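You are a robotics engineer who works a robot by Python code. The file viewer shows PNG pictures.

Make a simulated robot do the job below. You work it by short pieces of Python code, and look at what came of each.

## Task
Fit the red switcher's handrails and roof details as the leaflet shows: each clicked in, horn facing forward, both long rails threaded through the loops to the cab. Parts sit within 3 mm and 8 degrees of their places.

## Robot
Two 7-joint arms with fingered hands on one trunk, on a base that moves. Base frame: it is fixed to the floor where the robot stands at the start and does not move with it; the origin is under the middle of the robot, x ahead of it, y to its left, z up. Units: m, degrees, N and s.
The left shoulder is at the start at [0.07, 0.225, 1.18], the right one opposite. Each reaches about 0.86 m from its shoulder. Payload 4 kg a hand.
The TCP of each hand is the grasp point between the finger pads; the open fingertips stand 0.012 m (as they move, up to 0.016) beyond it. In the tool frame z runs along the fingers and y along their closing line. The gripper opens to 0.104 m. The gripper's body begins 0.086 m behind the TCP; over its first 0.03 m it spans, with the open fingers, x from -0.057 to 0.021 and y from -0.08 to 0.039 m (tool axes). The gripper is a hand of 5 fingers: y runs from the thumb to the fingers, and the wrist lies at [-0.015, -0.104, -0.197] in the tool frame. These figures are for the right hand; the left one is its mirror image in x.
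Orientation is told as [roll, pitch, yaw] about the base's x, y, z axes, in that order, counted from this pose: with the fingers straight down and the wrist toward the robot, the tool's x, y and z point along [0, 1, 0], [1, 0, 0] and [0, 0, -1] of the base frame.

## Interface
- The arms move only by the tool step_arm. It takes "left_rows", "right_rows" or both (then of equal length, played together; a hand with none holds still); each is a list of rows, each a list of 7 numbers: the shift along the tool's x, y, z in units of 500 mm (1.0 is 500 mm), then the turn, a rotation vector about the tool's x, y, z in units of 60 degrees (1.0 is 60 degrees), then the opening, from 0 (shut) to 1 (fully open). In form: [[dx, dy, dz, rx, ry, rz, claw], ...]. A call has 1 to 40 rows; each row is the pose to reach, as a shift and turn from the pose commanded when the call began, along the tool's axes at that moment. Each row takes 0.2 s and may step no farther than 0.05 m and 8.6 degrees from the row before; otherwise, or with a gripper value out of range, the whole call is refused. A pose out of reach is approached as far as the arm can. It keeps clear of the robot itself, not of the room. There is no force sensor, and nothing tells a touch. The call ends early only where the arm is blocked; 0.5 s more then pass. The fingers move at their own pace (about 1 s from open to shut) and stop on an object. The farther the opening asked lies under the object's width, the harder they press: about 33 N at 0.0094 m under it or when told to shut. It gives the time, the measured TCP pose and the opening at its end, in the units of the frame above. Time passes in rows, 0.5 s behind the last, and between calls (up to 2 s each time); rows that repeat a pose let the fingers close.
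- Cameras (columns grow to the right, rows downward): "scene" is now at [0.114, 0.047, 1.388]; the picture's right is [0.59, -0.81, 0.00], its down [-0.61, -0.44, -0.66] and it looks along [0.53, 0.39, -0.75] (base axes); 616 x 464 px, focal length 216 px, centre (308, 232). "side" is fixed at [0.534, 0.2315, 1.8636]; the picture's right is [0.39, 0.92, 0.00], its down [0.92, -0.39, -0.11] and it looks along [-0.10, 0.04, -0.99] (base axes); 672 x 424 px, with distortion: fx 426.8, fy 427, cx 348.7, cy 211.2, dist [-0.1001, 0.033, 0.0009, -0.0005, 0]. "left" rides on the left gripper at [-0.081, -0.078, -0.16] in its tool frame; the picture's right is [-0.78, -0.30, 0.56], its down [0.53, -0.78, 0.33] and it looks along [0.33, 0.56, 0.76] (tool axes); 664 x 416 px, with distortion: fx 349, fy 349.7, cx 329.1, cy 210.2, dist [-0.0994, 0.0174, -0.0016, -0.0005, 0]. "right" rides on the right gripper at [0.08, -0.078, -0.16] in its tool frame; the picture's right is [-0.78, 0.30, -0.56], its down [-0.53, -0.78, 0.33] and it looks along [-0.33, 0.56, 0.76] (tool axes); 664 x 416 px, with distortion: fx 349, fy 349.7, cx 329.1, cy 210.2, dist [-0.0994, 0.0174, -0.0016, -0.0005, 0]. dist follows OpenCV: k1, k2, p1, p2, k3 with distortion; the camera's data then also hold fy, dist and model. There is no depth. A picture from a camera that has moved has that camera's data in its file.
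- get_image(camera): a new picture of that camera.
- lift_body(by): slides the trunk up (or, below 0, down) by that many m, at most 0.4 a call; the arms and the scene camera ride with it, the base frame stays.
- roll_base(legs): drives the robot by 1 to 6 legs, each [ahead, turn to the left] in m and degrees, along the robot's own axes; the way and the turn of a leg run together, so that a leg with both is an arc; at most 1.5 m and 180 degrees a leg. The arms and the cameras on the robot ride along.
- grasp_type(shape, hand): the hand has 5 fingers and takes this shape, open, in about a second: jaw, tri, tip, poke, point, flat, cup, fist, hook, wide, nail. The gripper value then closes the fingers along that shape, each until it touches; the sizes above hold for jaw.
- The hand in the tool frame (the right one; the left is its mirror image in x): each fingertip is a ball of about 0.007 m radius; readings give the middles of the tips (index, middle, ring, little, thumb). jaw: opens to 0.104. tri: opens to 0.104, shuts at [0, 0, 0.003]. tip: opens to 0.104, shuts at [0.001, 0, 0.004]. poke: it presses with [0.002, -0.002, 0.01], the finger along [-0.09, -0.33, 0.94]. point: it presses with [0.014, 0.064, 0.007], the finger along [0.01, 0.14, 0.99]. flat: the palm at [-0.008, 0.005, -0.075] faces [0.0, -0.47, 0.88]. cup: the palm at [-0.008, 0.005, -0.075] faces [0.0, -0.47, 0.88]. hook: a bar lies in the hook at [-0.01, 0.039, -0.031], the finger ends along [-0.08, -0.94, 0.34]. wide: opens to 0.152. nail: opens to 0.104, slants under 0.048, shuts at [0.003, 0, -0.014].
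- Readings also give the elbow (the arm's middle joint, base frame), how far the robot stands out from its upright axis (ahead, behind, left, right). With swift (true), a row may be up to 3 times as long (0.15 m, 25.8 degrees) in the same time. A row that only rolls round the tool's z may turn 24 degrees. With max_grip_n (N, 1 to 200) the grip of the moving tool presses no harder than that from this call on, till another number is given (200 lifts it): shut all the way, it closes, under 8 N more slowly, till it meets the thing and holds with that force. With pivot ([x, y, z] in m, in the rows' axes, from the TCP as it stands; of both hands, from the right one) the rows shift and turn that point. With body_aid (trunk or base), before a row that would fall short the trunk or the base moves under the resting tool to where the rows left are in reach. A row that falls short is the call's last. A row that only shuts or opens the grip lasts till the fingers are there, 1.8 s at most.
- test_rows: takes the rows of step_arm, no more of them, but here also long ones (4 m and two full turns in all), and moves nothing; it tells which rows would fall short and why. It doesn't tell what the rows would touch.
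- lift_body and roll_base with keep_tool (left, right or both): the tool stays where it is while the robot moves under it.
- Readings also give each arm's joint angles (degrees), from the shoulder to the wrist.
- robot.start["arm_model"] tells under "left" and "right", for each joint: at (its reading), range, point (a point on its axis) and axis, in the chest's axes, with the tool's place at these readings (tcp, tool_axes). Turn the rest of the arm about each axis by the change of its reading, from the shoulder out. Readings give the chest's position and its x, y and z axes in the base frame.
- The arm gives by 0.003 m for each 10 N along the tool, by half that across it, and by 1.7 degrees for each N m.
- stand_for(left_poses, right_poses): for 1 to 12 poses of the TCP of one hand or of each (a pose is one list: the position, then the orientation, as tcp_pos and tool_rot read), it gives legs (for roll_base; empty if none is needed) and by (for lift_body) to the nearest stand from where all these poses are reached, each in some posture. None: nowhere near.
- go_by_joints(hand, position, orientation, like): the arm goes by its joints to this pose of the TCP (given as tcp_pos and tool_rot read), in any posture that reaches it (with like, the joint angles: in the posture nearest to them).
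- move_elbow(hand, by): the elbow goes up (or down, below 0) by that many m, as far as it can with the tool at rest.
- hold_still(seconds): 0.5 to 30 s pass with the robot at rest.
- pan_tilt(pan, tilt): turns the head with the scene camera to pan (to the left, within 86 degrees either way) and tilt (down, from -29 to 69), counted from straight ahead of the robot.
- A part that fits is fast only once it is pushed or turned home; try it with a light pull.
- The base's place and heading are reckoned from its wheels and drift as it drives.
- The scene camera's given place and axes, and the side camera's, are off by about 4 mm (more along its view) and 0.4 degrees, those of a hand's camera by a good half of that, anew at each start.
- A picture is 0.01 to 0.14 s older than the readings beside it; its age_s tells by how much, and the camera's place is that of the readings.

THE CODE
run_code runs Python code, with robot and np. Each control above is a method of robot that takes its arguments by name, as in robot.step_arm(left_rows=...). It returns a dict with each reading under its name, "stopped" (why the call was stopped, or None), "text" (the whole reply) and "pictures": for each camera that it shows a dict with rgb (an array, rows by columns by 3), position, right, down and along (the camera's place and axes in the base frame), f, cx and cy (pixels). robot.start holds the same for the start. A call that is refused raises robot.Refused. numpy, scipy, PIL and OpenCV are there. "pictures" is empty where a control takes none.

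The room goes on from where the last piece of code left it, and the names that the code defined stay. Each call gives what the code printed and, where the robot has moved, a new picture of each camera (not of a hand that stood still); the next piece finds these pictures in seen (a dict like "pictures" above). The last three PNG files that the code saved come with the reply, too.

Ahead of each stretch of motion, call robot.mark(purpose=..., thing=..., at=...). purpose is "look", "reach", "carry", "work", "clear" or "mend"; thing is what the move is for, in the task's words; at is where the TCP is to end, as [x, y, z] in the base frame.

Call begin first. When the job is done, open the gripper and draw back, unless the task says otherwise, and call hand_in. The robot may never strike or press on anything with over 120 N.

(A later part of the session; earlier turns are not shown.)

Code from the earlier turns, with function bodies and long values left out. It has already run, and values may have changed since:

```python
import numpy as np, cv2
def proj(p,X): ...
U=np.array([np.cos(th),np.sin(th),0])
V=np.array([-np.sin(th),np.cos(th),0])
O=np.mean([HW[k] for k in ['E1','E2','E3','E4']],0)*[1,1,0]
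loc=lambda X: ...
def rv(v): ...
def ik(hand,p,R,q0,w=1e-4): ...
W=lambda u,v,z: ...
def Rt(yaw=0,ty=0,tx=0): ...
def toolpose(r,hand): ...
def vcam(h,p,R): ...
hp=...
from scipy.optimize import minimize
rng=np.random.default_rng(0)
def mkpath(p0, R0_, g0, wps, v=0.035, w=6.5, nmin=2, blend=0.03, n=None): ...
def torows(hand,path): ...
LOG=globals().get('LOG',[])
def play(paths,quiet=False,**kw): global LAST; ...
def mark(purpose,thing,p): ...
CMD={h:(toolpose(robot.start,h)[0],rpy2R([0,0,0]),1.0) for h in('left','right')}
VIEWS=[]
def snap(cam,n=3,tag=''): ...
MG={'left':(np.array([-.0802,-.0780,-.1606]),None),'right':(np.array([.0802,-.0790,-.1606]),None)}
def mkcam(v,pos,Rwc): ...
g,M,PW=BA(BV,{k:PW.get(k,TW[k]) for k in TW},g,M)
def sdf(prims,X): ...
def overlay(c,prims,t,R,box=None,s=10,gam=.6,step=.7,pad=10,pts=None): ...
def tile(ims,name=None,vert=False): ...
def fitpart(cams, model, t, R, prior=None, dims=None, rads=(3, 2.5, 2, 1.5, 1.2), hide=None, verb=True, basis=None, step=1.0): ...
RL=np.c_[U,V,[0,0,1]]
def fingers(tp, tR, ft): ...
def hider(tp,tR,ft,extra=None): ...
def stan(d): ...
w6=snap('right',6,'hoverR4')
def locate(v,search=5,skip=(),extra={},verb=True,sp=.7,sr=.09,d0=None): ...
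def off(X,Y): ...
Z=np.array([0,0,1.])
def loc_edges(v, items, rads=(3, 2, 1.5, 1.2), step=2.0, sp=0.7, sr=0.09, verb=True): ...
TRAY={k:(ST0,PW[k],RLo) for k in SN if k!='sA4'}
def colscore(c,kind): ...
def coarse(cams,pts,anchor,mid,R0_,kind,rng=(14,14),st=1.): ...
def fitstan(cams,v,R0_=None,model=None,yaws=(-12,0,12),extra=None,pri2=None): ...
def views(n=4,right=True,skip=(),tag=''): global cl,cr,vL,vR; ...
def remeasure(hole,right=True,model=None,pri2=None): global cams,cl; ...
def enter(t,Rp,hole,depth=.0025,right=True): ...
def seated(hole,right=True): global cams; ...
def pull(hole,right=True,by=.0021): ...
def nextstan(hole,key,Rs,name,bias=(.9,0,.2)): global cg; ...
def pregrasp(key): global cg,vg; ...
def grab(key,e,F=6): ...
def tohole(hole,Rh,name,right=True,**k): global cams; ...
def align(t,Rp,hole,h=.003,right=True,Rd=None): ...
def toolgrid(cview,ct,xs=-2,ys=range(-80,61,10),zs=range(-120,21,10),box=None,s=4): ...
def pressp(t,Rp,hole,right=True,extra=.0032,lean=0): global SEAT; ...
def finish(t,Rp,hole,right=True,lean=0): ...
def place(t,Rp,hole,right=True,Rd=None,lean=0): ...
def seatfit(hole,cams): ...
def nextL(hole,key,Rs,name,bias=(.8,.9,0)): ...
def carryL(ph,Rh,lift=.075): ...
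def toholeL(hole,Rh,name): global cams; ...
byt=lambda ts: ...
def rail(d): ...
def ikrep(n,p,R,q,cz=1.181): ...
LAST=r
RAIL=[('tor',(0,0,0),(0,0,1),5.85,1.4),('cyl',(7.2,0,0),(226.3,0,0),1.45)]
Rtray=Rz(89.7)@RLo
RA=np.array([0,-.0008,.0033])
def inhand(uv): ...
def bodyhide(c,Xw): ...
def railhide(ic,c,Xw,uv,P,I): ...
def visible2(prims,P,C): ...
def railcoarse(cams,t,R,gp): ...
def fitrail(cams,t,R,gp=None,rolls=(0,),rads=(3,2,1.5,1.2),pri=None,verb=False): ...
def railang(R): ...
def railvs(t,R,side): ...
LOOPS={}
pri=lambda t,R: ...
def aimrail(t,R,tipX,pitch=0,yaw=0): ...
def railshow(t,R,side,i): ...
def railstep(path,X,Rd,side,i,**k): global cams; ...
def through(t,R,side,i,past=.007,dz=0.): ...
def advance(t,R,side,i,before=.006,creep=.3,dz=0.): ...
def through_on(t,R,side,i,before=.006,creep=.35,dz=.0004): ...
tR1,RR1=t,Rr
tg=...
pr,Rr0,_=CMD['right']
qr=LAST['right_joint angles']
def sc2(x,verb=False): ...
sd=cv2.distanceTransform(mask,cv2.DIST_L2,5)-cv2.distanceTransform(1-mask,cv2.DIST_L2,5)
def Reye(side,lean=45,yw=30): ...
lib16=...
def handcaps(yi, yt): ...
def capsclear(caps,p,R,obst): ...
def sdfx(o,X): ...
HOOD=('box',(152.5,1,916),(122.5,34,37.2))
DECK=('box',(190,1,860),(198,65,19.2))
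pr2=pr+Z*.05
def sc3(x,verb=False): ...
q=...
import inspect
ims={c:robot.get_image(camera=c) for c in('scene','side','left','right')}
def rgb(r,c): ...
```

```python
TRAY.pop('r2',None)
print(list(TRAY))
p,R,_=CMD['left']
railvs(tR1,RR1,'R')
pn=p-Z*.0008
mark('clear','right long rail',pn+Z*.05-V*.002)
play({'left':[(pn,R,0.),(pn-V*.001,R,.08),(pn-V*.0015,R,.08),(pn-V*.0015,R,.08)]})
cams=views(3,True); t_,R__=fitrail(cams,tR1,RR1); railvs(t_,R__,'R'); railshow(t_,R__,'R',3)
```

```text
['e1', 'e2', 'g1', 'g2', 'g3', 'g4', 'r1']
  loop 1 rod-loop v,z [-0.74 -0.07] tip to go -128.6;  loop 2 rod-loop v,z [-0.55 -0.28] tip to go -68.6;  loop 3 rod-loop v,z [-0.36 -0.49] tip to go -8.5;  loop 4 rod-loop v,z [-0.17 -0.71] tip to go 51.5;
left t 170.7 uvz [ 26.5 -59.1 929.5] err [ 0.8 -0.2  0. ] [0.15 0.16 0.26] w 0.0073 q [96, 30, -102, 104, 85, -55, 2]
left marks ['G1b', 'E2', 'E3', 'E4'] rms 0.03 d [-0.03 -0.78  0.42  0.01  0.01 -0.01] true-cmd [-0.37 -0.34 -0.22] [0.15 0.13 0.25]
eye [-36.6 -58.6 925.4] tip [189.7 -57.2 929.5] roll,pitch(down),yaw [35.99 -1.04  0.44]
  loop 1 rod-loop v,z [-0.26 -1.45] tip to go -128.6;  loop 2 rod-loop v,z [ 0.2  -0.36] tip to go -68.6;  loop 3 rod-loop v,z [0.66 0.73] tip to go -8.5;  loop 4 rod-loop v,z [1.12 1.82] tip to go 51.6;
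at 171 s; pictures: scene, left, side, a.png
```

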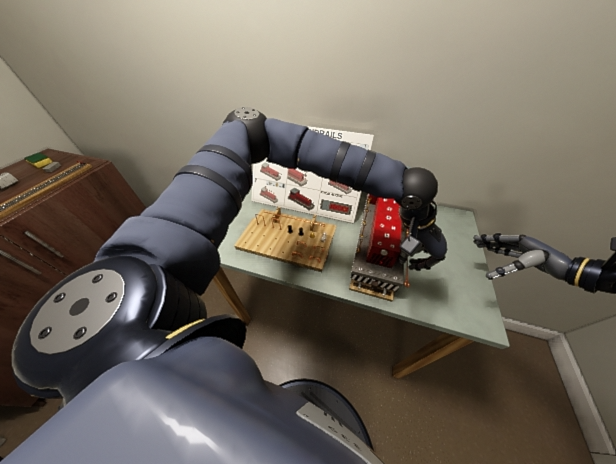

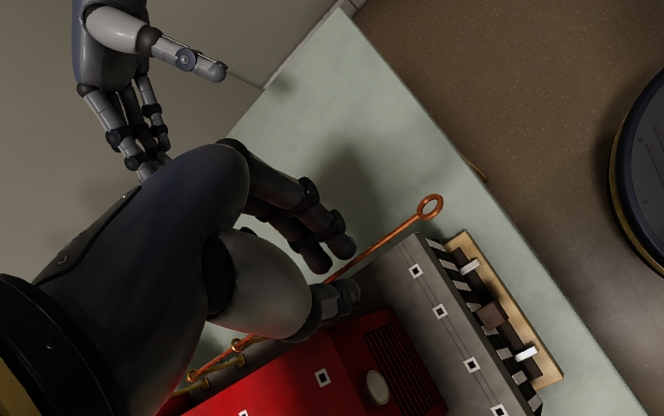

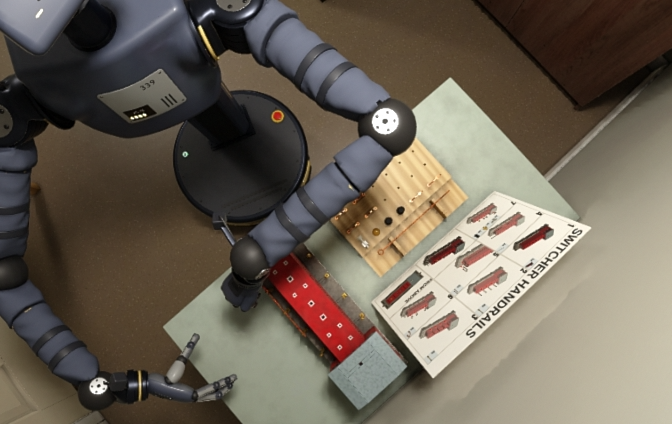

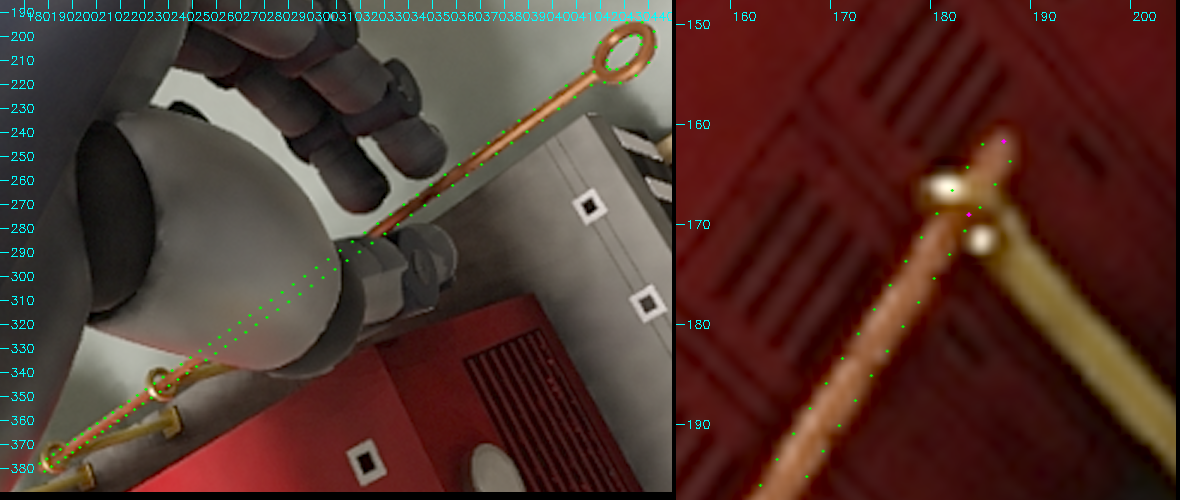

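```python
tR1,RR1=t_,R__
b4={h:toolpose(LAST,h) for h in('left','right')}; ch0=np.array(LAST['chest position'])
r=robot.lift_body(by=0.05); LAST=r
print(r['text'])
for h in('left','right'):
    p,R=toolpose(r,h); print(h,'moved',off(p,b4[h][0]),'vs cmd+50',off(p,CMD[h][0]+Z*.05))
```

```text
time_s: 171.9
left_tcp_pos: [0.4982, 0.0293, 0.9786]
left_tool_rot: [7.3, 12.0, -72.1]
left_gripper_width: 0.0073
left_shape: tri
left_fingertips: [[-0.009, 0.0105, 0.0043], [0.0099, 0.0108, 0.0037], [0.0251, -0.0065, -0.0567], [0.0368, -0.0079, -0.0624], [0.0, -0.0121, 0.003]]
left_joint angles: [95.7, 29.8, -102.3, 104.5, 84.4, -55.0, 1.8]
left_elbow: [0.3636, 0.369, 1.2489]
right_tcp_pos: [0.6201, -0.1147, 0.9848]
right_tool_rot: [54.9, 2.7, 20.0]
right_gripper_width: 0.1036
right_shape: jaw
right_fingertips: [[0.0061, 0.0582, 0.0029], [-0.0106, 0.0586, 0.0035], [-0.0283, 0.0592, 0.0008], [-0.0428, 0.0569, -0.0195], [0.0003, -0.0591, 0.0023]]
right_joint angles: [57.2, 40.3, -57.5, 73.2, -66.2, 51.4, -171.7]
right_elbow: [0.2973, -0.4243, 1.0895]
trunk travel left (down, up): [-0.718, 0.222]
robot x, y, heading: [0.0006, 0.0028, -0.0]
stands out: [0.707, 0.27, 0.439, 0.503]
chest position: [0.0016, -0.0003, 1.2246]
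chest axes: [[1.0, 0.0, -0.0005], [0.0, 1.0, 0.0001], [0.0005, -0.0001, 1.0]]
head pan, tilt: [36.2, 48.6]
left moved [-1.43 -0.47 49.1 ] vs cmd+50 [-0.65 -0.66 -0.86]
right moved [-0.28  1.68 50.1 ] vs cmd+50 [-0.79 -0.15 -0.2 ]
at 172 s; pictures: scene, right, left, side
```

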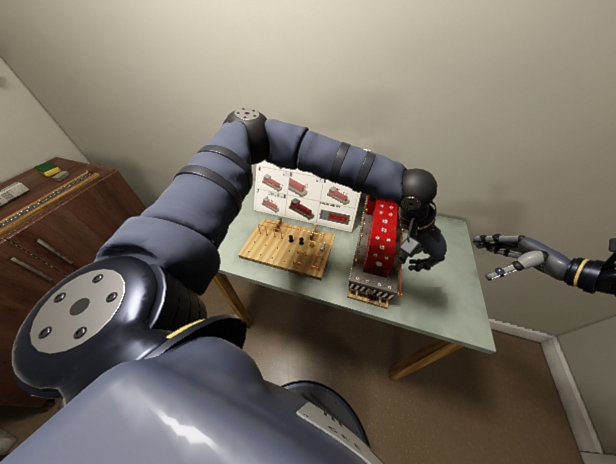

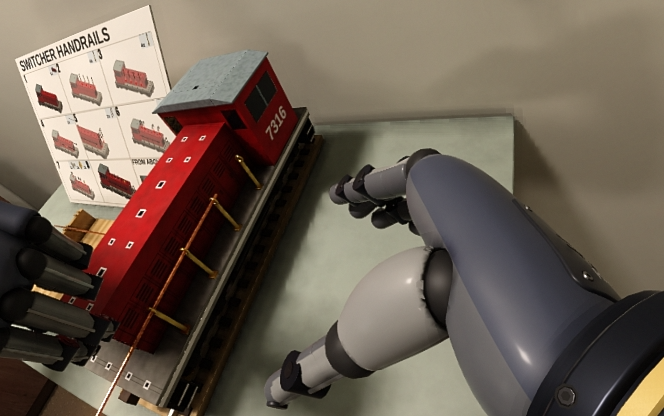

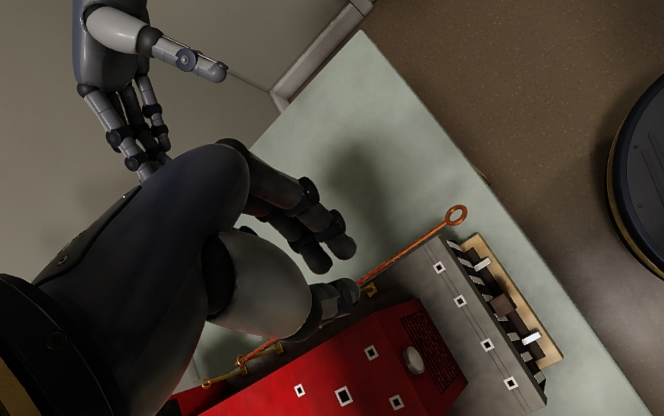

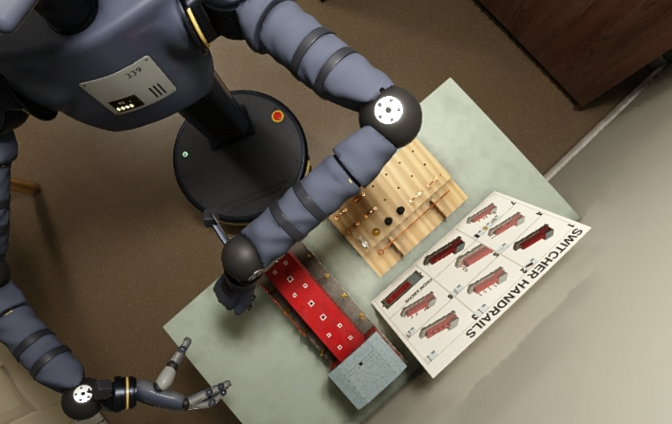

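```python
for h in('left','right'):
    p,R,g=CMD[h]; CMD[h]=(p+Z*.05,R,g)
def desc(R):
    # yaw, lean-back (toward thumb), side tilt in loco frame
    M_=RL.T@R; return 'x',M_[:,0].round(2).tolist(),'y',M_[:,1].round(2).tolist(),'z',M_[:,2].round(2).tolist()
for i,(c,r) in list(enumerate(LOG))[-16:]:
    p,R,g=c['left']; print(i,r['time_s'],(loc(p)*1000).round(1),desc(R),round(g,2),np.round(r['left_joint angles']).astype(int).tolist())
print(RAIL, RA, Rtray.round(2), (loc(TRAY['r1'][1])*1000).round(1))
print([ (i,v['cam'],v['tag'],v['read']['time_s']) for i,v in enumerate(VIEWS)][-30:])
```

```text
74 139.7 [ 63.6  64.7 937.7] ('x', [-0.2, 0.97, -0.13], 'y', [0.98, 0.2, -0.04], 'z', [-0.01, -0.13, -0.99]) 0.0 [94, 45, -102, 125, 52, -88, 116]
75 141.2 [ 62.9  64.9 926.1] ('x', [-0.18, 0.98, -0.13], 'y', [0.98, 0.17, -0.04], 'z', [-0.01, -0.13, -0.99]) 0.0 [93, 45, -102, 125, 50, -87, 116]
76 141.8 [ 62.9  64.9 933.7] ('x', [-0.18, 0.98, -0.13], 'y', [0.98, 0.17, -0.04], 'z', [-0.01, -0.13, -0.99]) 0.0 [95, 45, -104, 125, 52, -87, 116]
77 143.7 [ 62.9  64.9 931.3] ('x', [-0.18, 0.98, -0.13], 'y', [0.98, 0.17, -0.04], 'z', [-0.01, -0.13, -0.99]) 0.09 [95, 45, -104, 125, 52, -86, 116]
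78 146.0 [168. 252. 915.] ('x', [0.01, 1.0, -0.0], 'y', [0.98, -0.01, -0.21], 'z', [-0.21, 0.0, -0.98]) 0.5 [96, 69, -105, 104, 68, -66, 60]
79 149.2 [167.4 253.3 844.7] ('x', [0.01, 1.0, -0.0], 'y', [0.98, -0.01, -0.21], 'z', [-0.21, 0.0, -0.98]) 0.13 [90, 66, -110, 101, 62, -58, 65]
80 151.5 [199.3 253.4 844.7] ('x', [0.01, 1.0, -0.0], 'y', [0.98, -0.01, -0.21], 'z', [-0.21, 0.0, -0.98]) 0.13 [88, 63, -108, 93, 65, -56, 60]
81 153.1 [199.3 253.4 845.2] ('x', [0.01, 1.0, -0.0], 'y', [0.98, -0.01, -0.21], 'z', [-0.21, 0.0, -0.98]) 0.0 [88, 63, -108, 94, 65, -56, 60]
82 154.4 [199.3 253.4 865.2] ('x', [0.01, 1.0, -0.0], 'y', [0.98, -0.01, -0.21], 'z', [-0.21, 0.0, -0.98]) 0.0 [90, 64, -106, 95, 66, -59, 59]
83 161.3 [-125.3  -58.2  932. ] ('x', [1.0, -0.0, -0.0], 'y', [-0.0, -0.98, -0.21], 'z', [-0.0, 0.21, -0.98]) 0.0 [96, 26, -101, 125, 77, -58, 32]
84 162.7 [-109.2  -57.1  930.7] ('x', [0.99, -0.03, 0.12], 'y', [-0.01, -0.98, -0.21], 'z', [0.12, 0.21, -0.97]) 0.0 [97, 25, -102, 126, 70, -61, 33]
85 164.0 [-96.  -57.7 929. ] ('x', [0.99, -0.03, 0.12], 'y', [-0.01, -0.98, -0.21], 'z', [0.12, 0.21, -0.97]) 0.0 [96, 26, -102, 124, 71, -60, 30]
86 165.3 [-48.2 -56.7 931.1] ('x', [0.99, -0.04, 0.12], 'y', [-0.02, -0.98, -0.21], 'z', [0.12, 0.21, -0.97]) 0.0 [97, 29, -102, 117, 77, -57, 18]
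87 167.5 [ 10.5 -56.9 930.4] ('x', [0.99, -0.05, 0.13], 'y', [-0.02, -0.98, -0.21], 'z', [0.13, 0.2, -0.97]) 0.0 [95, 30, -102, 107, 82, -56, 5]
88 168.8 [ 25.7 -57.4 930.3] ('x', [0.99, -0.05, 0.13], 'y', [-0.02, -0.98, -0.21], 'z', [0.13, 0.2, -0.97]) 0.0 [96, 30, -102, 105, 85, -55, 2]
89 170.7 [ 25.7 -58.9 929.5] ('x', [0.99, -0.05, 0.13], 'y', [-0.02, -0.98, -0.21], 'z', [0.13, 0.2, -0.97]) 0.08 [96, 30, -102, 104, 85, -55, 2]
[('tor', (0, 0, 0), (0, 0, 1), 5.85, 1.4), ('cyl', (7.2, 0, 0), (226.3, 0, 0), 1.45)] [ 0.     -0.0008  0.0033] [[-0.32 -0.95  0.  ]
 [ 0.95 -0.32  0.  ]
 [ 0.    0.    1.  ]] [164.7 190.7 841.6]
[(86, 'left', 'presA1', 120.1), (87, 'left', '', 124.4), (88, 'left', '', 125.9), (89, 'left', '', 127.4), (90, 'left', '', 128.2), (91, 'left', 'presB1', 132.6), (92, 'left', '', 137.1), (93, 'left', '', 138.5), (94, 'left', '', 139.7), (95, 'left', '', 141.2), (96, 'left', '', 141.8), (97, 'left', 'overrail', 146.9), (98, 'left', 'prerail1', 149.2), (99, 'left', 'prerail2', 151.5), (100, 'left', 'railheld', 153.1), (101, 'left', 'raillift', 154.4), (102, 'left', 'rail0', 161.3), (103, 'right', 'rail0', 161.3), (104, 'left', '', 162.7), (105, 'right', '', 162.7), (106, 'left', '', 164.0), (107, 'right', '', 164.0), (108, 'left', '', 165.3), (109, 'right', '', 165.3), (110, 'left', '', 167.5), (111, 'right', '', 167.5), (112, 'left', '', 168.8), (113, 'right', '', 168.8), (114, 'left', '', 170.7), (115, 'right', '', 170.7)]
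at 172 s; pictures: none, as the robot has not moved
```

```python
vR=snap('right',4,'risen'); cr=locate(vR,d0=w6['d']); print('old d',w6['d'].round(2))
KEYP={'Leye0':W(-187,60,935),'Lrail-100':W(-100,60,930),'Lrail-40':W(-40,60,928),'Reye':W(-44,-58,926),'E1':PW['E1'],'E4':PW['E4'],'H':W(299.5,.9,989.3),'Htop':W(299.5,.9,1020),'R4':LOOPS['R4'],'cabR':W(277,-58,928)}
def predR(d,r):
    p,R,g=CMD['right']; Rn=rv(RL@np.array(r,float))@R; pn=p+RL@np.array(d)/1000
    c=mkcam(vR,pn+Rn@(MG['right'][0]+M['right'][:3]*1e-3),rv(M['right'][3:])@MG['right'][1]@Rn.T); return c,(pn,Rn,g)
for d,r in [((0,0,0),(0,0,0)),((-24,-11,-1),(2,1,3)),((-60,-5,-40),(0,4,2)),((-45,-5,-15),(1,2,2))]:
    c,tg=predR(d,r); print(d,r,'cam',(loc(c['position'])*1000).round(0),{k:proj(c,X)[0].round(0).tolist() for k,X in KEYP.items()})
    print('   ',robot.test_rows(right_rows=torows('right',[tg]))['text'][:300])
```

```text
right marks ['G1a', 'G2a', 'G2b', 'G3a', 'G3b', 'G4a', 'G4b', 'E2', 'E3', 'E4', 'S1', 'S2'] rms 0.06 d [ 0.38 -0.44  0.29  0.07 -0.06  0.05] true-cmd [-0.57 -0.31 -0.71] [-0.1  -0.02  0.04]
old d [-0.41 -0.2   0.21  0.02  0.09  0.03]
(0, 0, 0) (0, 0, 0) cam [  27. -322. 1147.] {'Leye0': [-158.0, 609.0], 'Lrail-100': [-28.0, 452.0], 'Lrail-40': [19.0, 384.0], 'Reye': [86.0, 438.0], 'E1': [94.0, 359.0], 'E4': [147.0, 386.0], 'H': [196.0, 88.0], 'Htop': [180.0, 65.0], 'R4': [239.0, 159.0], 'cabR': [252.0, 137.0]}
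    every row is in reach
right fingertips at the last pose, as now bent (base frame): [[0.673, -0.089, 0.986], [0.676, -0.098, 0.972], [0.68, -0.11, 0.96], [0.686, -0.134, 0.959], [0.564, -0.134, 0.987]]
(-24, -11, -1) (2, 1, 3) cam [  10. -342. 1143.] {'Leye0': [-69.0, 503.0], 'Lrail-100': [9.0, 400.0], 'Lrail-40': [49.0, 343.0], 'Reye': [107.0, 389.0], 'E1': [117.0, 324.0], 'E4': [164.0, 348.0], 'H': [213.0, 72.0], 'Htop': [198.0, 50.0], 'R4': [253.0, 139.0], 'cabR': [266.0, 119.0]}
    every row is in reach
right fingertips at the last pose, as now bent (base frame): [[0.652, -0.105, 0.985], [0.655, -0.113, 0.97], [0.66, -0.124, 0.958], [0.667, -0.147, 0.956], [0.546, -0.155, 0.987]]
(-60, -5, -40) (0, 4, 2) cam [ -19. -329. 1111.] {'Leye0': [-92.0, 465.0], 'Lrail-100': [-11.0, 358.0], 'Lrail-40': [30.0, 298.0], 'Reye': [93.0, 337.0], 'E1': [102.0, 280.0], 'E4': [154.0, 298.0], 'H': [198.0, 12.0], 'Htop': [181.0, -14.0], 'R4': [242.0, 81.0], 'cabR': [255.0, 61.0]}
    every row is in reach
right fingertips at the last pose, as now bent (base frame): [[0.616, -0.112, 0.942], [0.619, -0.12, 0.928], [0.623, -0.133, 0.916], [0.63, -0.156, 0.915], [0.51, -0.16, 0.951]]
(-45, -5, -15) (1, 2, 2) cam [ -10. -332. 1132.] {'Leye0': [-72.0, 487.0], 'Lrail-100': [6.0, 382.0], 'Lrail-40': [46.0, 323.0], 'Reye': [109.0, 365.0], 'E1': [115.0, 305.0], 'E4': [166.0, 325.0], 'H': [210.0, 48.0], 'Htop': [195.0, 24.0], 'R4': [252.0, 115.0], 'cabR': [265.0, 95.0]}
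    every row is in reach
right fingertips at the last pose, as now bent (base frame): [[0.631, -0.107, 0.97], [0.634, -0.115, 0.955], [0.638, -0.127, 0.943], [0.645, -0.15, 0.941], [0.524, -0.155, 0.974]]
at 172 s; pictures: scene, side
```

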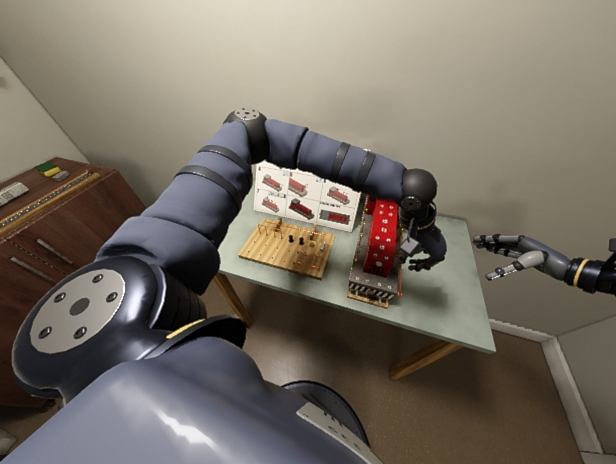

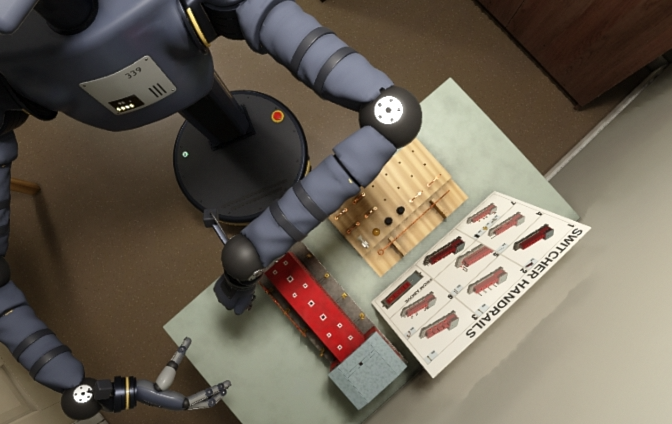

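```python
q=LAST['left_joint angles']; CZ=1.2246
Rpick=rv(-8*V)@Rt(0)   # lean back toward the robot
print(desc(Rpick))
pp=W(164.65,253,841.6)-Rpick@RA
q1=ikrep('pick',pp,Rpick,q,CZ)
for lean in(20,25):
    Rth=rv(-7*V)@rv(-lean*U)@Rt(-90); print(desc(Rth))
    qq=q1
    for u in(-125,-100,-40,26):
        qq=ikrep('u%d'%u,W(u,60,930),Rth,qq,CZ)
```

```text
('x', [-0.0, 1.0, -0.0], 'y', [0.99, 0.0, 0.14], 'z', [0.14, -0.0, -0.99])
pick [ 24.  63. -45. 109.  18. -60.  71.] 0.0 35 elbow [0.15 0.51 1.08] cam [0.46 0.26 0.99]
('x', [0.99, -0.0, 0.12], 'y', [-0.04, -0.94, 0.34], 'z', [0.11, -0.34, -0.93])
u-125 [ 16.  68. -50. 143.  54. -32. -10.] 0.0001 1 elbow [0.12 0.53 1.1 ] cam [0.19 0.19 1.04]
u-100 [ 19.  68. -49. 139.  62. -32. -16.] 0.0001 5 elbow [0.13 0.53 1.1 ] cam [0.21 0.19 1.04]
u-40 [ 21.  63. -42. 129.  79. -37. -32.] 0.0 15 elbow [0.14 0.51 1.08] cam [0.27 0.21 1.04]
u26 [ 21.  54. -32. 116.  87. -49. -44.] 0.0 28 elbow [0.16 0.48 1.04] cam [0.33 0.23 1.04]
('x', [0.99, -0.0, 0.12], 'y', [-0.05, -0.91, 0.42], 'z', [0.11, -0.42, -0.9])
u-125 [ 15.  71. -52. 141.  58. -22. -16.] 0.0001 3 elbow [0.11 0.53 1.11] cam [0.18 0.2  1.03]
u-100 [ 18.  71. -51. 138.  69. -22. -25.] 0.0001 6 elbow [0.12 0.53 1.11] cam [0.21 0.2  1.03]
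u-40 [  9.  60. -30. 127.  86. -38. -43.] 0.0 17 elbow [0.12 0.5  1.05] cam [0.27 0.22 1.03]
u26 [ 13.  49. -22. 115.  90. -52. -52.] 0.0 29 elbow [0.14 0.47 1.01] cam [0.33 0.24 1.03]
at 172 s; pictures: none, as the robot has not moved
```

```python
for i in(98,99,100):
    v=VIEWS[i]
    if 'c' in v: print(v['tag'],'true-cmd',off(v['c']['tp'],v['cmd']['left'][0]),'anchor',(loc(v['c']['tp']+v['c']['tR']@RA)*1000).round(1))
c_,tgR=predR((-45,-5,-15),(1,2,2))
p,R,g=CMD['left']
pg=W(164.65,253,841.6)-Rpick@RA+RL@np.array([.8,.3,.3])/1000
Rm=rv([0,0,-25])@Rpick
path=mkpath(p,R,g,[(W(50,10,1000),rv([0,0,25])@R,.1),(W(150,225,960),rv([0,0,-8])@Rpick,.13),(pg+Z*.045,Rpick,.13),(pg,Rpick,.13)],v=.04,blend=[.05,.05,.025])
print(len(path)); print([(loc(a[0])*1000).round(0).tolist() for a in path])
pr_=mkpath(*CMD['right'],[tgR],n=10)
pr_=pr_+[pr_[-1]]*(len(path)-len(pr_))
print(robot.test_rows(left_rows=torows('left',path),right_rows=torows('right',pr_))['text'][:500])
```

```text
prerail1 true-cmd [ 1.4  -0.46  4.28] anchor [167.3 252.8 845.9]
prerail2 true-cmd [-0.66 -0.78 -1.64] anchor [197.1 252.6 840. ]
26
[[26.0, -57.0, 980.0], [28.0, -54.0, 981.0], [30.0, -48.0, 983.0], [33.0, -39.0, 985.0], [37.0, -27.0, 989.0], [42.0, -13.0, 993.0], [48.0, 2.0, 997.0], [54.0, 19.0, 997.0], [62.0, 37.0, 995.0], [71.0, 54.0, 992.0], [79.0, 72.0, 988.0], [87.0, 90.0, 985.0], [95.0, 108.0, 982.0], [104.0, 125.0, 979.0], [112.0, 143.0, 975.0], [120.0, 161.0, 972.0], [129.0, 179.0, 969.0], [137.0, 197.0, 965.0], [145.0, 214.0, 959.0], [153.0, 230.0, 943.0], [159.0, 242.0, 918.0], [164.0, 250.0, 894.0], [166.0, 253.0, 873.0], [166.0, 253.0, 858.0], [166.0, 253.0, 850.0], [166.0, 253.0, 845.0]]
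every row is in reach
left fingertips at the last pose, as now bent (base frame): [[0.544, 0.366, 0.843], [0.538, 0.383, 0.843], [0.508, 0.39, 0.9], [0.502, 0.401, 0.906], [0.519, 0.367, 0.84]]
right fingertips at the last pose, as now bent (base frame): [[0.631, -0.107, 0.97], [0.634, -0.115, 0.955], [0.638, -0.127, 0.943], [0.645, -0.15, 0.941], [0.524, -0.155, 0.974]]
at 172 s; pictures: scene, side
```

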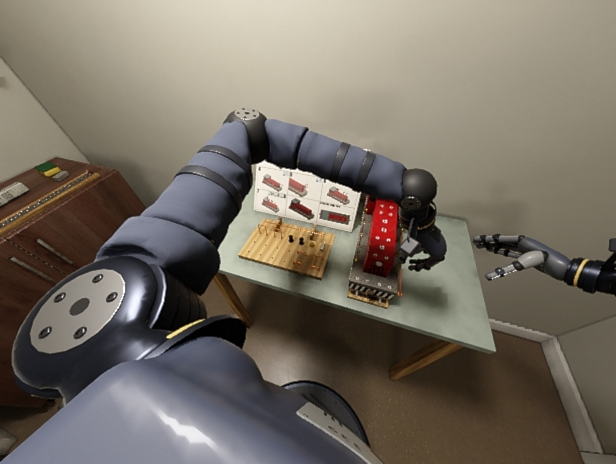

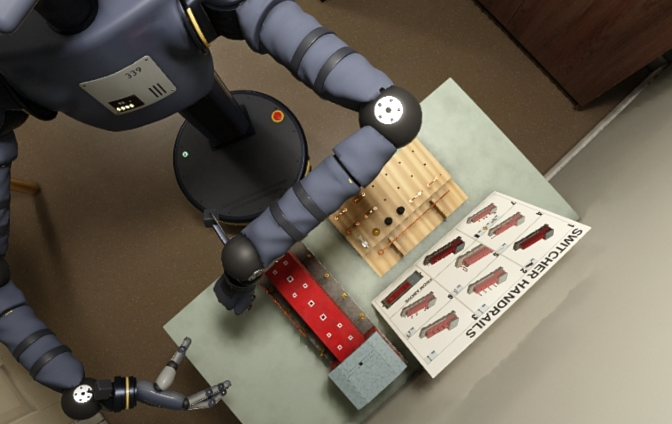

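```python
mark('reach','left long rail',pg)
r=play({'left':path,'right':pr_})
vg=snap('left',4,'prerail3'); cg=loc_edges(vg,list(TRAY.values()))
e=W(164.65,253,841.6)-(cg['tp']+cg['tR']@RA); print('rod - anchor',(RL.T@e*1000).round(2))
print(np.array(r['left_fingertips'])*1000)
tile([overlay(cg,RAIL,*TRAY['r1'][1:],box=(230,170,500,410),s=3.5,step=3,pts=proj(cg,cg['tp']+cg['tR']@RA))],'a.png')
```

```text
left t 177.5 uvz [165.3 253.4 845.3] err [-0.4  0.1  0. ] [ 0.    0.   -0.15] w 0.0117 q [75, 68, -109, 109, 18, -53, 96]
right t 177.5 uvz [  49.6 -240.5  969.9] err [-0.4 -0.5 -0.1] [-0.12 -0.12 -0.24] w 0.1036 q [52, 46, -56, 80, -64, 52, -173]
edges 111 rms 0.72 d [ 0.58 -1.16  0.13  0.   -0.    0.02] true-cmd [ 0.06 -0.47 -0.45]
rod - anchor [-0.86  0.17  0.15]
[[ -8.8  13.1   4.4]
 [  9.   12.7   4.3]
 [ 25.1  -6.5 -56.7]
 [ 36.7  -7.7 -61.5]
 [  0.8 -14.6   2.8]]
at 177 s; pictures: scene, right, left, side, a.png
```

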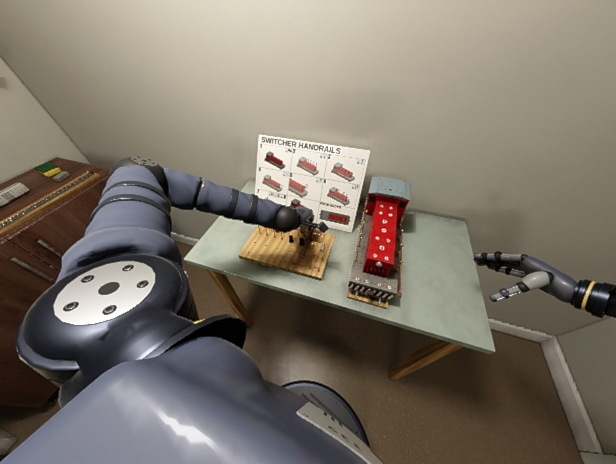

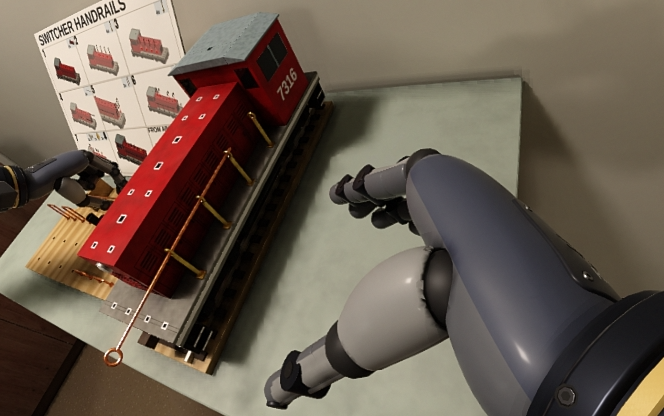

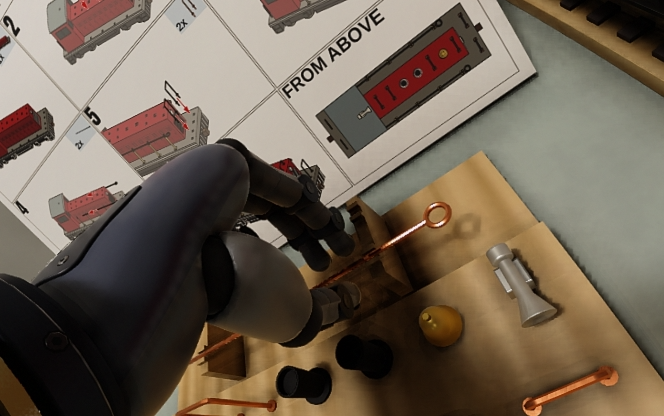

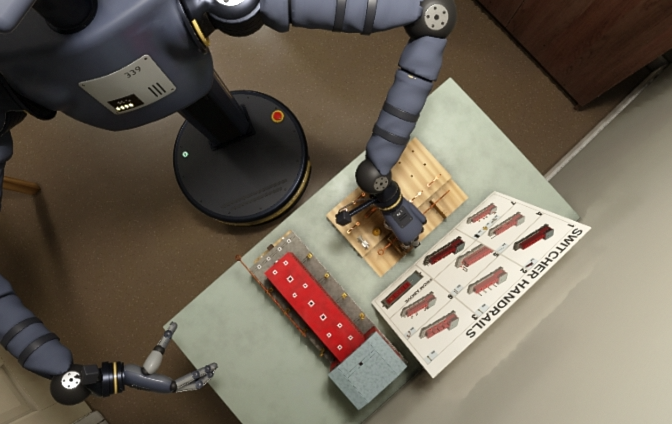

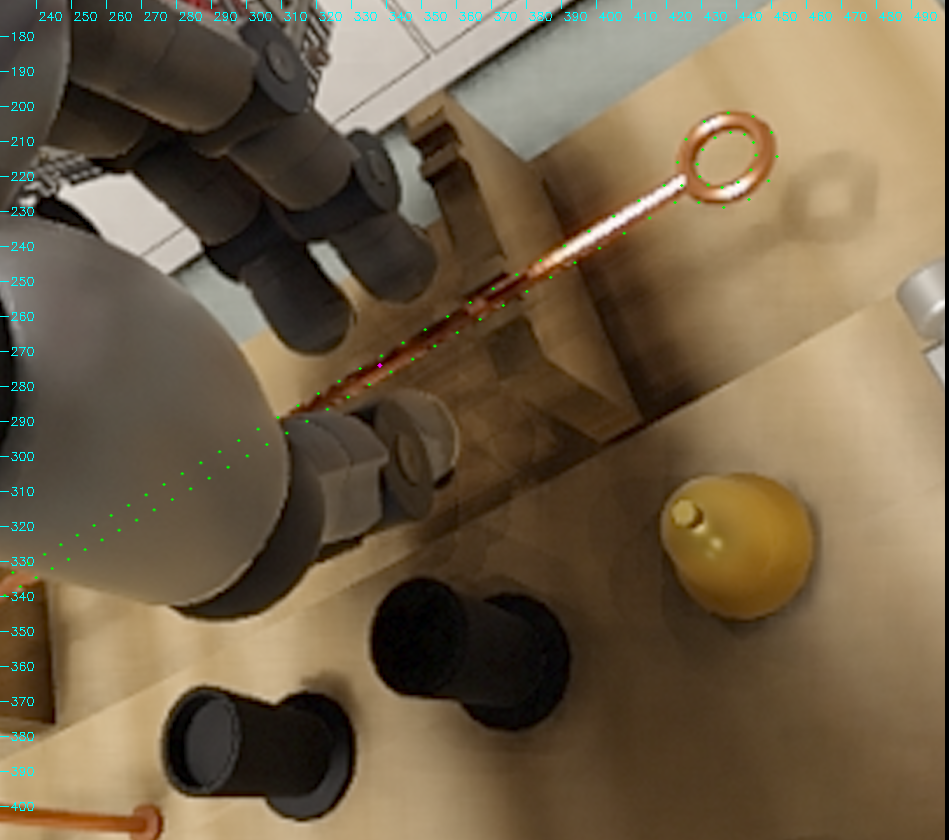

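```python
vR=snap('right',5,'reaimed'); cr=locate(vR,d0=np.zeros(6)); w6=vR
vS1=snap('side',6,'rail2')
p,R,g=CMD['left']; p1=p+e*.9
# rail pose in hand when held, with the droop expected
tI=Rpick.T@(TRAY['r1'][1]-(cg['tp']+e)); RI=Rpick.T@TRAY['r1'][2]; print(tI*1000)
Rth=rv(-22*U)@Rt(-90); Rth=rv(-6*V)@Rth
pth=W(47,60.1,929.5)-U*.1645-Rth@RA+RL@np.array([1,1,0])/1000
up=[(p1+Z*z/1000,R,0.) for z in(2,6,13,22)]
carry2=up+mkpath(*up[-1],[(W(150,245,925),rv([0,0,-5])@R,0.),(W(-95,95,950),rv([0,0,20])@Rth,0.),(pth,Rth,0.)],v=.04,blend=[.04,.05])[1:]
print(len(carry2))
for k,(a,b,_) in enumerate(carry2):
    dr=min(6,2+k*.2); d=b@RI[:,0]; d=d*np.cos(np.radians(dr))-Z*np.sin(np.radians(dr)); tip=a+b@RA+d*.1648
    print((loc(a)*1000).round(0),'tip',(loc(tip)*1000).round(0))
print(robot.test_rows(left_rows=torows('left',carry2))['text'][:500])
```

```text
right marks ['G1a', 'G1b', 'G2a', 'G2b', 'G3a', 'G3b', 'G4a', 'G4b', 'E1', 'E2', 'E3', 'E4', 'B', 'S1', 'S2'] rms 0.04 d [ 0.3  -0.23  0.56  0.06 -0.04 -0.01] true-cmd [-0.41 -0.84  0.03] [-0.16 -0.16 -0.2 ]
[-62.29862382  -0.80106566   3.29974119]
27
[165. 253. 847.] tip [166. 418. 838.]
[165. 253. 851.] tip [166. 418. 842.]
[165. 253. 858.] tip [166. 418. 848.]
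[165. 253. 867.] tip [166. 418. 857.]
[162. 252. 879.] tip [166. 416. 868.]
[158. 250. 893.] tip [165. 414. 881.]
[151. 246. 912.] tip [165. 410. 899.]
[138. 237. 925.] tip [162. 400. 912.]
[120. 227. 928.] tip [158. 387. 914.]
[102. 216. 930.] tip [153. 372. 915.]
[ 84. 204. 932.] tip [148. 356. 917.]
[ 66. 193. 934.] tip [142. 339. 919.]
[ 47. 182. 935.] tip [136. 320. 921.]
[ 29. 171. 937.] tip [129. 301. 923.]
[ 11. 160. 939.] tip [122. 281. 926.]
[ -7. 149. 941.] tip [114. 260. 929.]
[-25. 138. 943.] tip [104. 239. 933.]
[-43. 127. 945.] tip [ 94. 216. 936.]
[-62. 115. 947.] tip [ 83. 193. 940.]
[-79. 104. 948.] tip [ 71. 169. 943.]
[-93.  94. 947.] tip [ 62. 145. 943.]
[-102.   84.  944.] tip [ 57. 120. 941.]
[-108.   76.  940.] tip [ 54.  98. 937.]
[-112.   69.  937.] tip [ 51.  81. 934.]
[-115.   65.  935.] tip [ 49.  70. 931.]
[-116.   63.  933.] tip [ 47.  63. 930.]
[-117.   62.  933.] tip [ 46.  60. 930.]
left hand would fall short: row 17, 18, 19, 20, 21, 22, 23 (row 17: joint 4 at its end (1 is at the shoulder); short by 0.006 m and 1.0 degrees; another posture of the arm reaches the last pose; with body_aid the robot looks for a place from which the rows are in reach)
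left fingertips at the last pose, as now bent (base frame): [[0.32, 0.083, 0.933], [0.337, 0.089, 0.935], [0.334, 0.131, 0.985], [0.343, 0.137, 0.991], [0.321, 0.11, 0.925]]
at 177 s; pictures: scene, side
```

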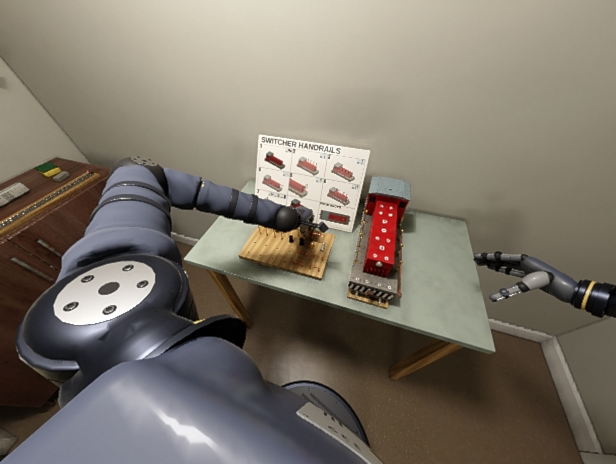

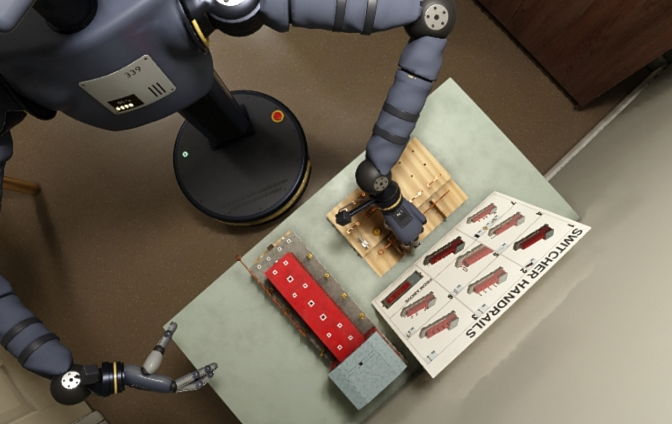

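```python
def tipof(path):
    out=[]
    for k,(a,b,_) in enumerate(path):
        dr=min(6,2+k*.2); d=b@RI[:,0]; d=d*np.cos(np.radians(dr))-Z*np.sin(np.radians(dr)); out.append(a+b@RA+d*.1648)
    return out
carry2=up+mkpath(*up[-1],[(W(150,245,910),rv([0,0,-8])@R,0.),(W(-10,135,915),rv([0,0,10])@Rth,0.),(W(-108,78,925),rv([0,0,3])@Rth,0.),(pth,Rth,0.)],v=.04,blend=[.04,.06,.02])[1:]
for (a,b,_),tip in zip(carry2,tipof(carry2)): print((loc(a)*1000).round(0),'tip',(loc(tip)*1000).round(0))
print(robot.test_rows(left_rows=torows('left',carry2))['text'][:400])
```

```text
[165. 253. 847.] tip [166. 418. 838.]
[165. 253. 851.] tip [166. 418. 842.]
[165. 253. 858.] tip [166. 418. 848.]
[165. 253. 867.] tip [166. 418. 857.]
[162. 252. 876.] tip [167. 416. 865.]
[158. 250. 887.] tip [169. 414. 875.]
[152. 246. 900.] tip [172. 409. 888.]
[142. 240. 909.] tip [176. 401. 896.]
[131. 232. 911.] tip [179. 389. 896.]
[118. 223. 911.] tip [182. 375. 896.]
[106. 215. 911.] tip [184. 360. 896.]
[ 94. 207. 912.] tip [185. 343. 896.]
[ 82. 198. 912.] tip [186. 326. 897.]
[ 70. 190. 913.] tip [185. 307. 898.]
[ 58. 181. 913.] tip [184. 287. 900.]
[ 45. 173. 913.] tip [181. 266. 901.]
[ 33. 165. 914.] tip [177. 244. 903.]
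[ 21. 156. 914.] tip [172. 221. 905.]
[  9. 148. 914.] tip [165. 198. 908.]
[ -7. 137. 915.] tip [152. 174. 911.]
[-31. 123. 917.] tip [131. 148. 914.]
[-59. 107. 920.] tip [104. 124. 917.]
[-85.  92. 923.] tip [ 78. 103. 919.]
[-104.   79.  925.] tip [ 59.  87. 922.]
[-112.   70.  929.] tip [ 51.  73. 926.]
[-115.   64.  932.] tip [ 48.  64. 928.]
[-117.   62.  933.] tip [ 46.  60. 930.]
every row is in reach
left fingertips at the last pose, as now bent (base frame): [[0.32, 0.083, 0.933], [0.337, 0.089, 0.935], [0.334, 0.131, 0.985], [0.343, 0.137, 0.991], [0.321, 0.11, 0.925]]
at 177 s; pictures: scene, side
```

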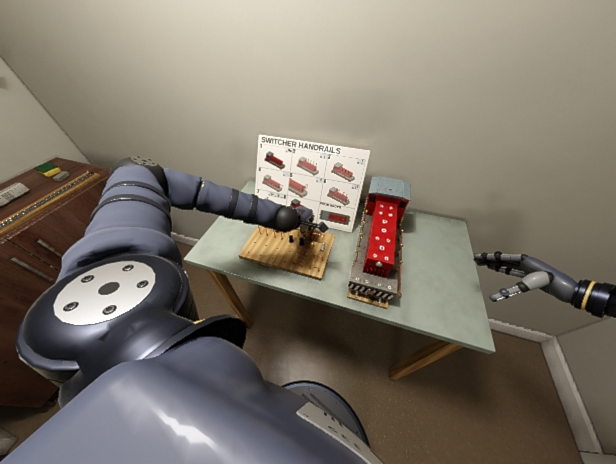

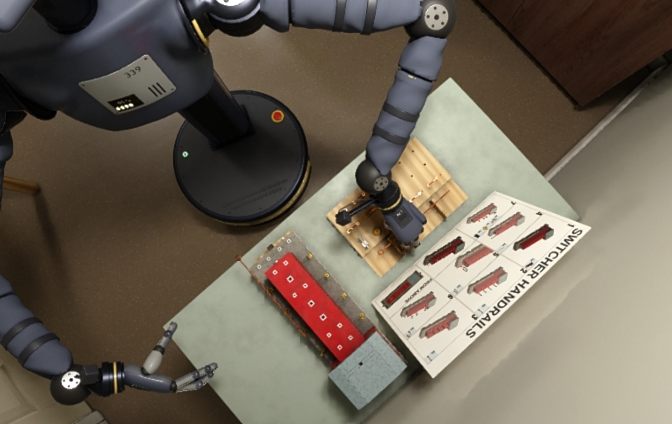

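```python
r=play({'left':[(p1,R,g),(p1,R,0.),(p1,R,0.)]},max_grip_n=6)
print(np.array(r['left_fingertips'])*1000)
vg2=snap('left',4,'rail2held'); cg2=loc_edges(vg2,list(TRAY.values()))
tile([overlay(cg2,RAIL,*TRAY['r1'][1:],box=(230,170,500,410),s=3.5,step=3,pts=proj(cg2,cg2['tp']+cg2['tR']@RA))],'a.png')
```

```text
left t 178.7 uvz [164.8 253.9 845.2] err [-0.2  0.5 -0.2] [-0.1   0.   -0.16] w 0.0003 q [75, 68, -109, 109, 18, -53, 96]
[[ -8.1   6.7   4.4]
 [  8.4   7.2   3.7]
 [ 25.   -7.3 -58. ]
 [ 35.8  -8.4 -65.2]
 [  0.   -7.4   3.2]]
edges 107 rms 0.71 d [ 0.29 -0.78 -0.61 -0.01  0.    0.07] true-cmd [-0.39 -0.29 -1.62]
at 179 s; pictures: scene, left, side, a.png
```

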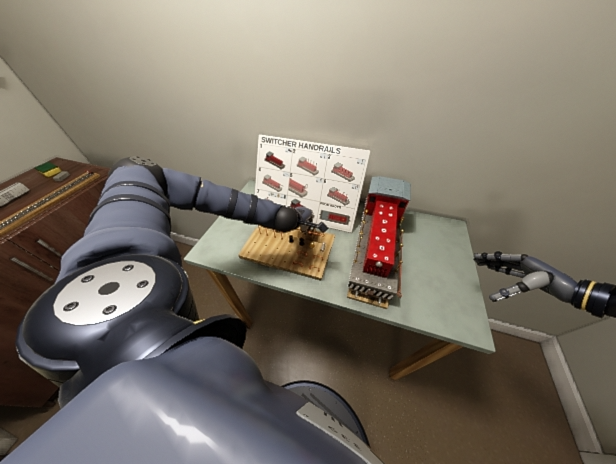

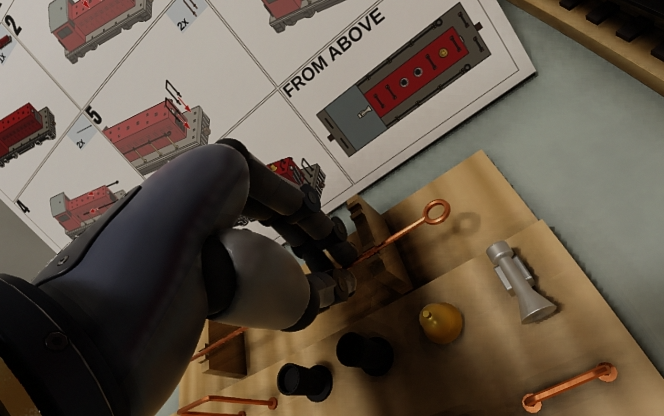

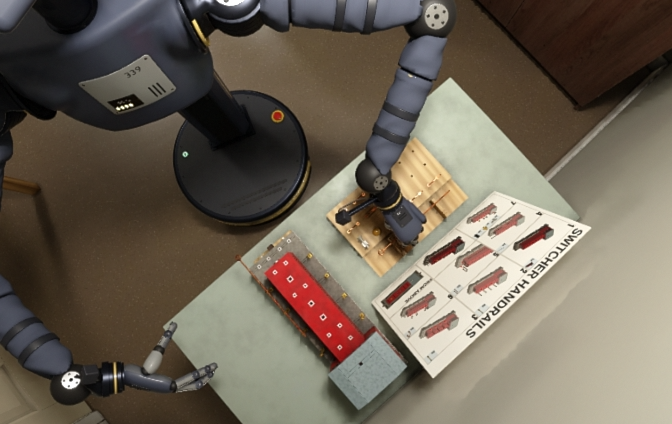

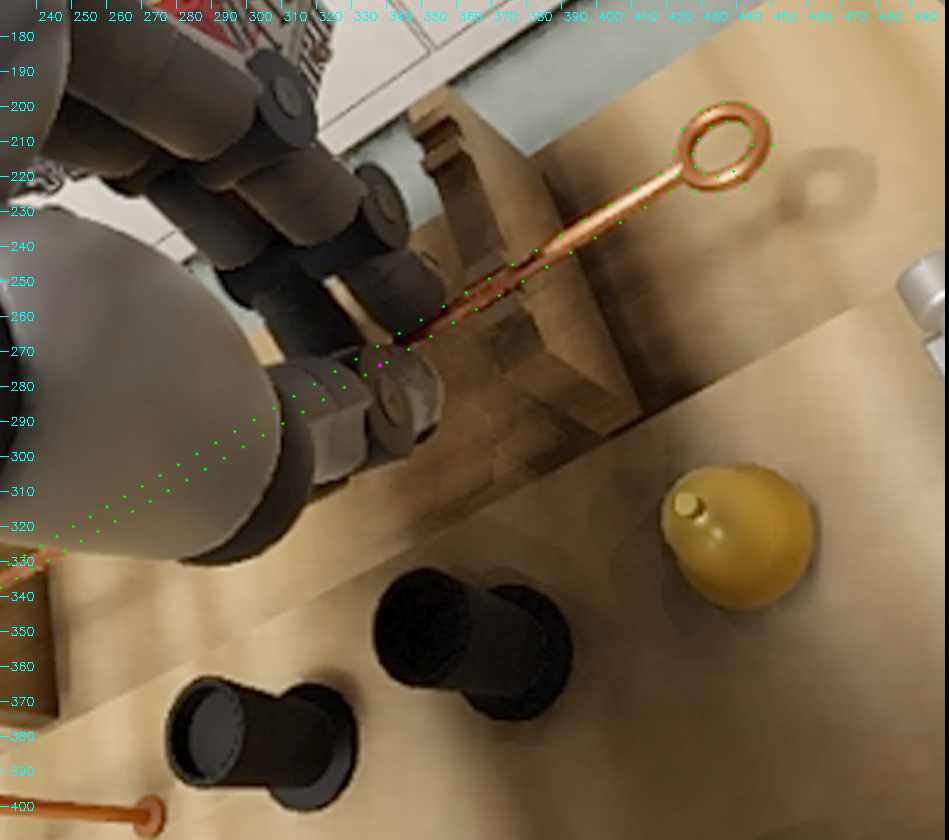

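```python
TRAY.pop('r1'); pth=pth-U*.003
mark('carry','left long rail',pth)
r=play({'left':up})
print(np.array(r['left_fingertips'])*1000)
vg3=snap('left',4,'rail2lift'); cg3=loc_edges(vg3,list(TRAY.values()))
cams=[cg3]; t_,R__,_=fitpart(cams,RAIL,cg3['tp']+cg3['tR']@tI,rv(-2*U)@cg3['tR']@RI,hide=railhide,rads=(5,4,3,2,1.5),step=1.5,prior=lambda t,R:(t+R@[.0623,0,0]-cg3['tp']-cg3['tR']@RA)*1000/1.)
print(cg3['tR'].T@R__[:,0], cg3['tR'].T@(t_+R__@[.0623,0,0]-cg3['tp'])*1000)
tile([overlay(cg3,RAIL,t_,R__,box=(130,170,500,410),s=3,step=3,pts=proj(cg3,cg3['tp']+cg3['tR']@RA))],'a.png')
```

```text
left t 180.0 uvz [164.7 254.1 866.4] err [-0.3  0.6 -1. ] [ 0.    0.   -0.15] w 0.0003 q [77, 70, -108, 112, 22, -54, 93]
[[ -8.7   7.7   4.5]
 [  9.    7.    5. ]
 [ 24.9  -3.5 -65.8]
 [ 36.6  -5.4 -71. ]
 [  0.   -7.4   3.2]]
edges 49 rms 0.61 d [ 0.67 -0.51 -0.14 -0.01 -0.01  0.03] true-cmd [ 0.   -0.37 -0.43]
fit n [111] rms 0.80 moved [-3.43 -1.66  6.84 -7.09  7.29 -3.63] sd [0.94 0.48 1.52 1.28 1.12 0.98] []
[0.99152374 0.04077068 0.12336295] [-1.01293583 -1.04987737  3.6892803 ]
at 180 s; pictures: scene, left, side, a.png
```

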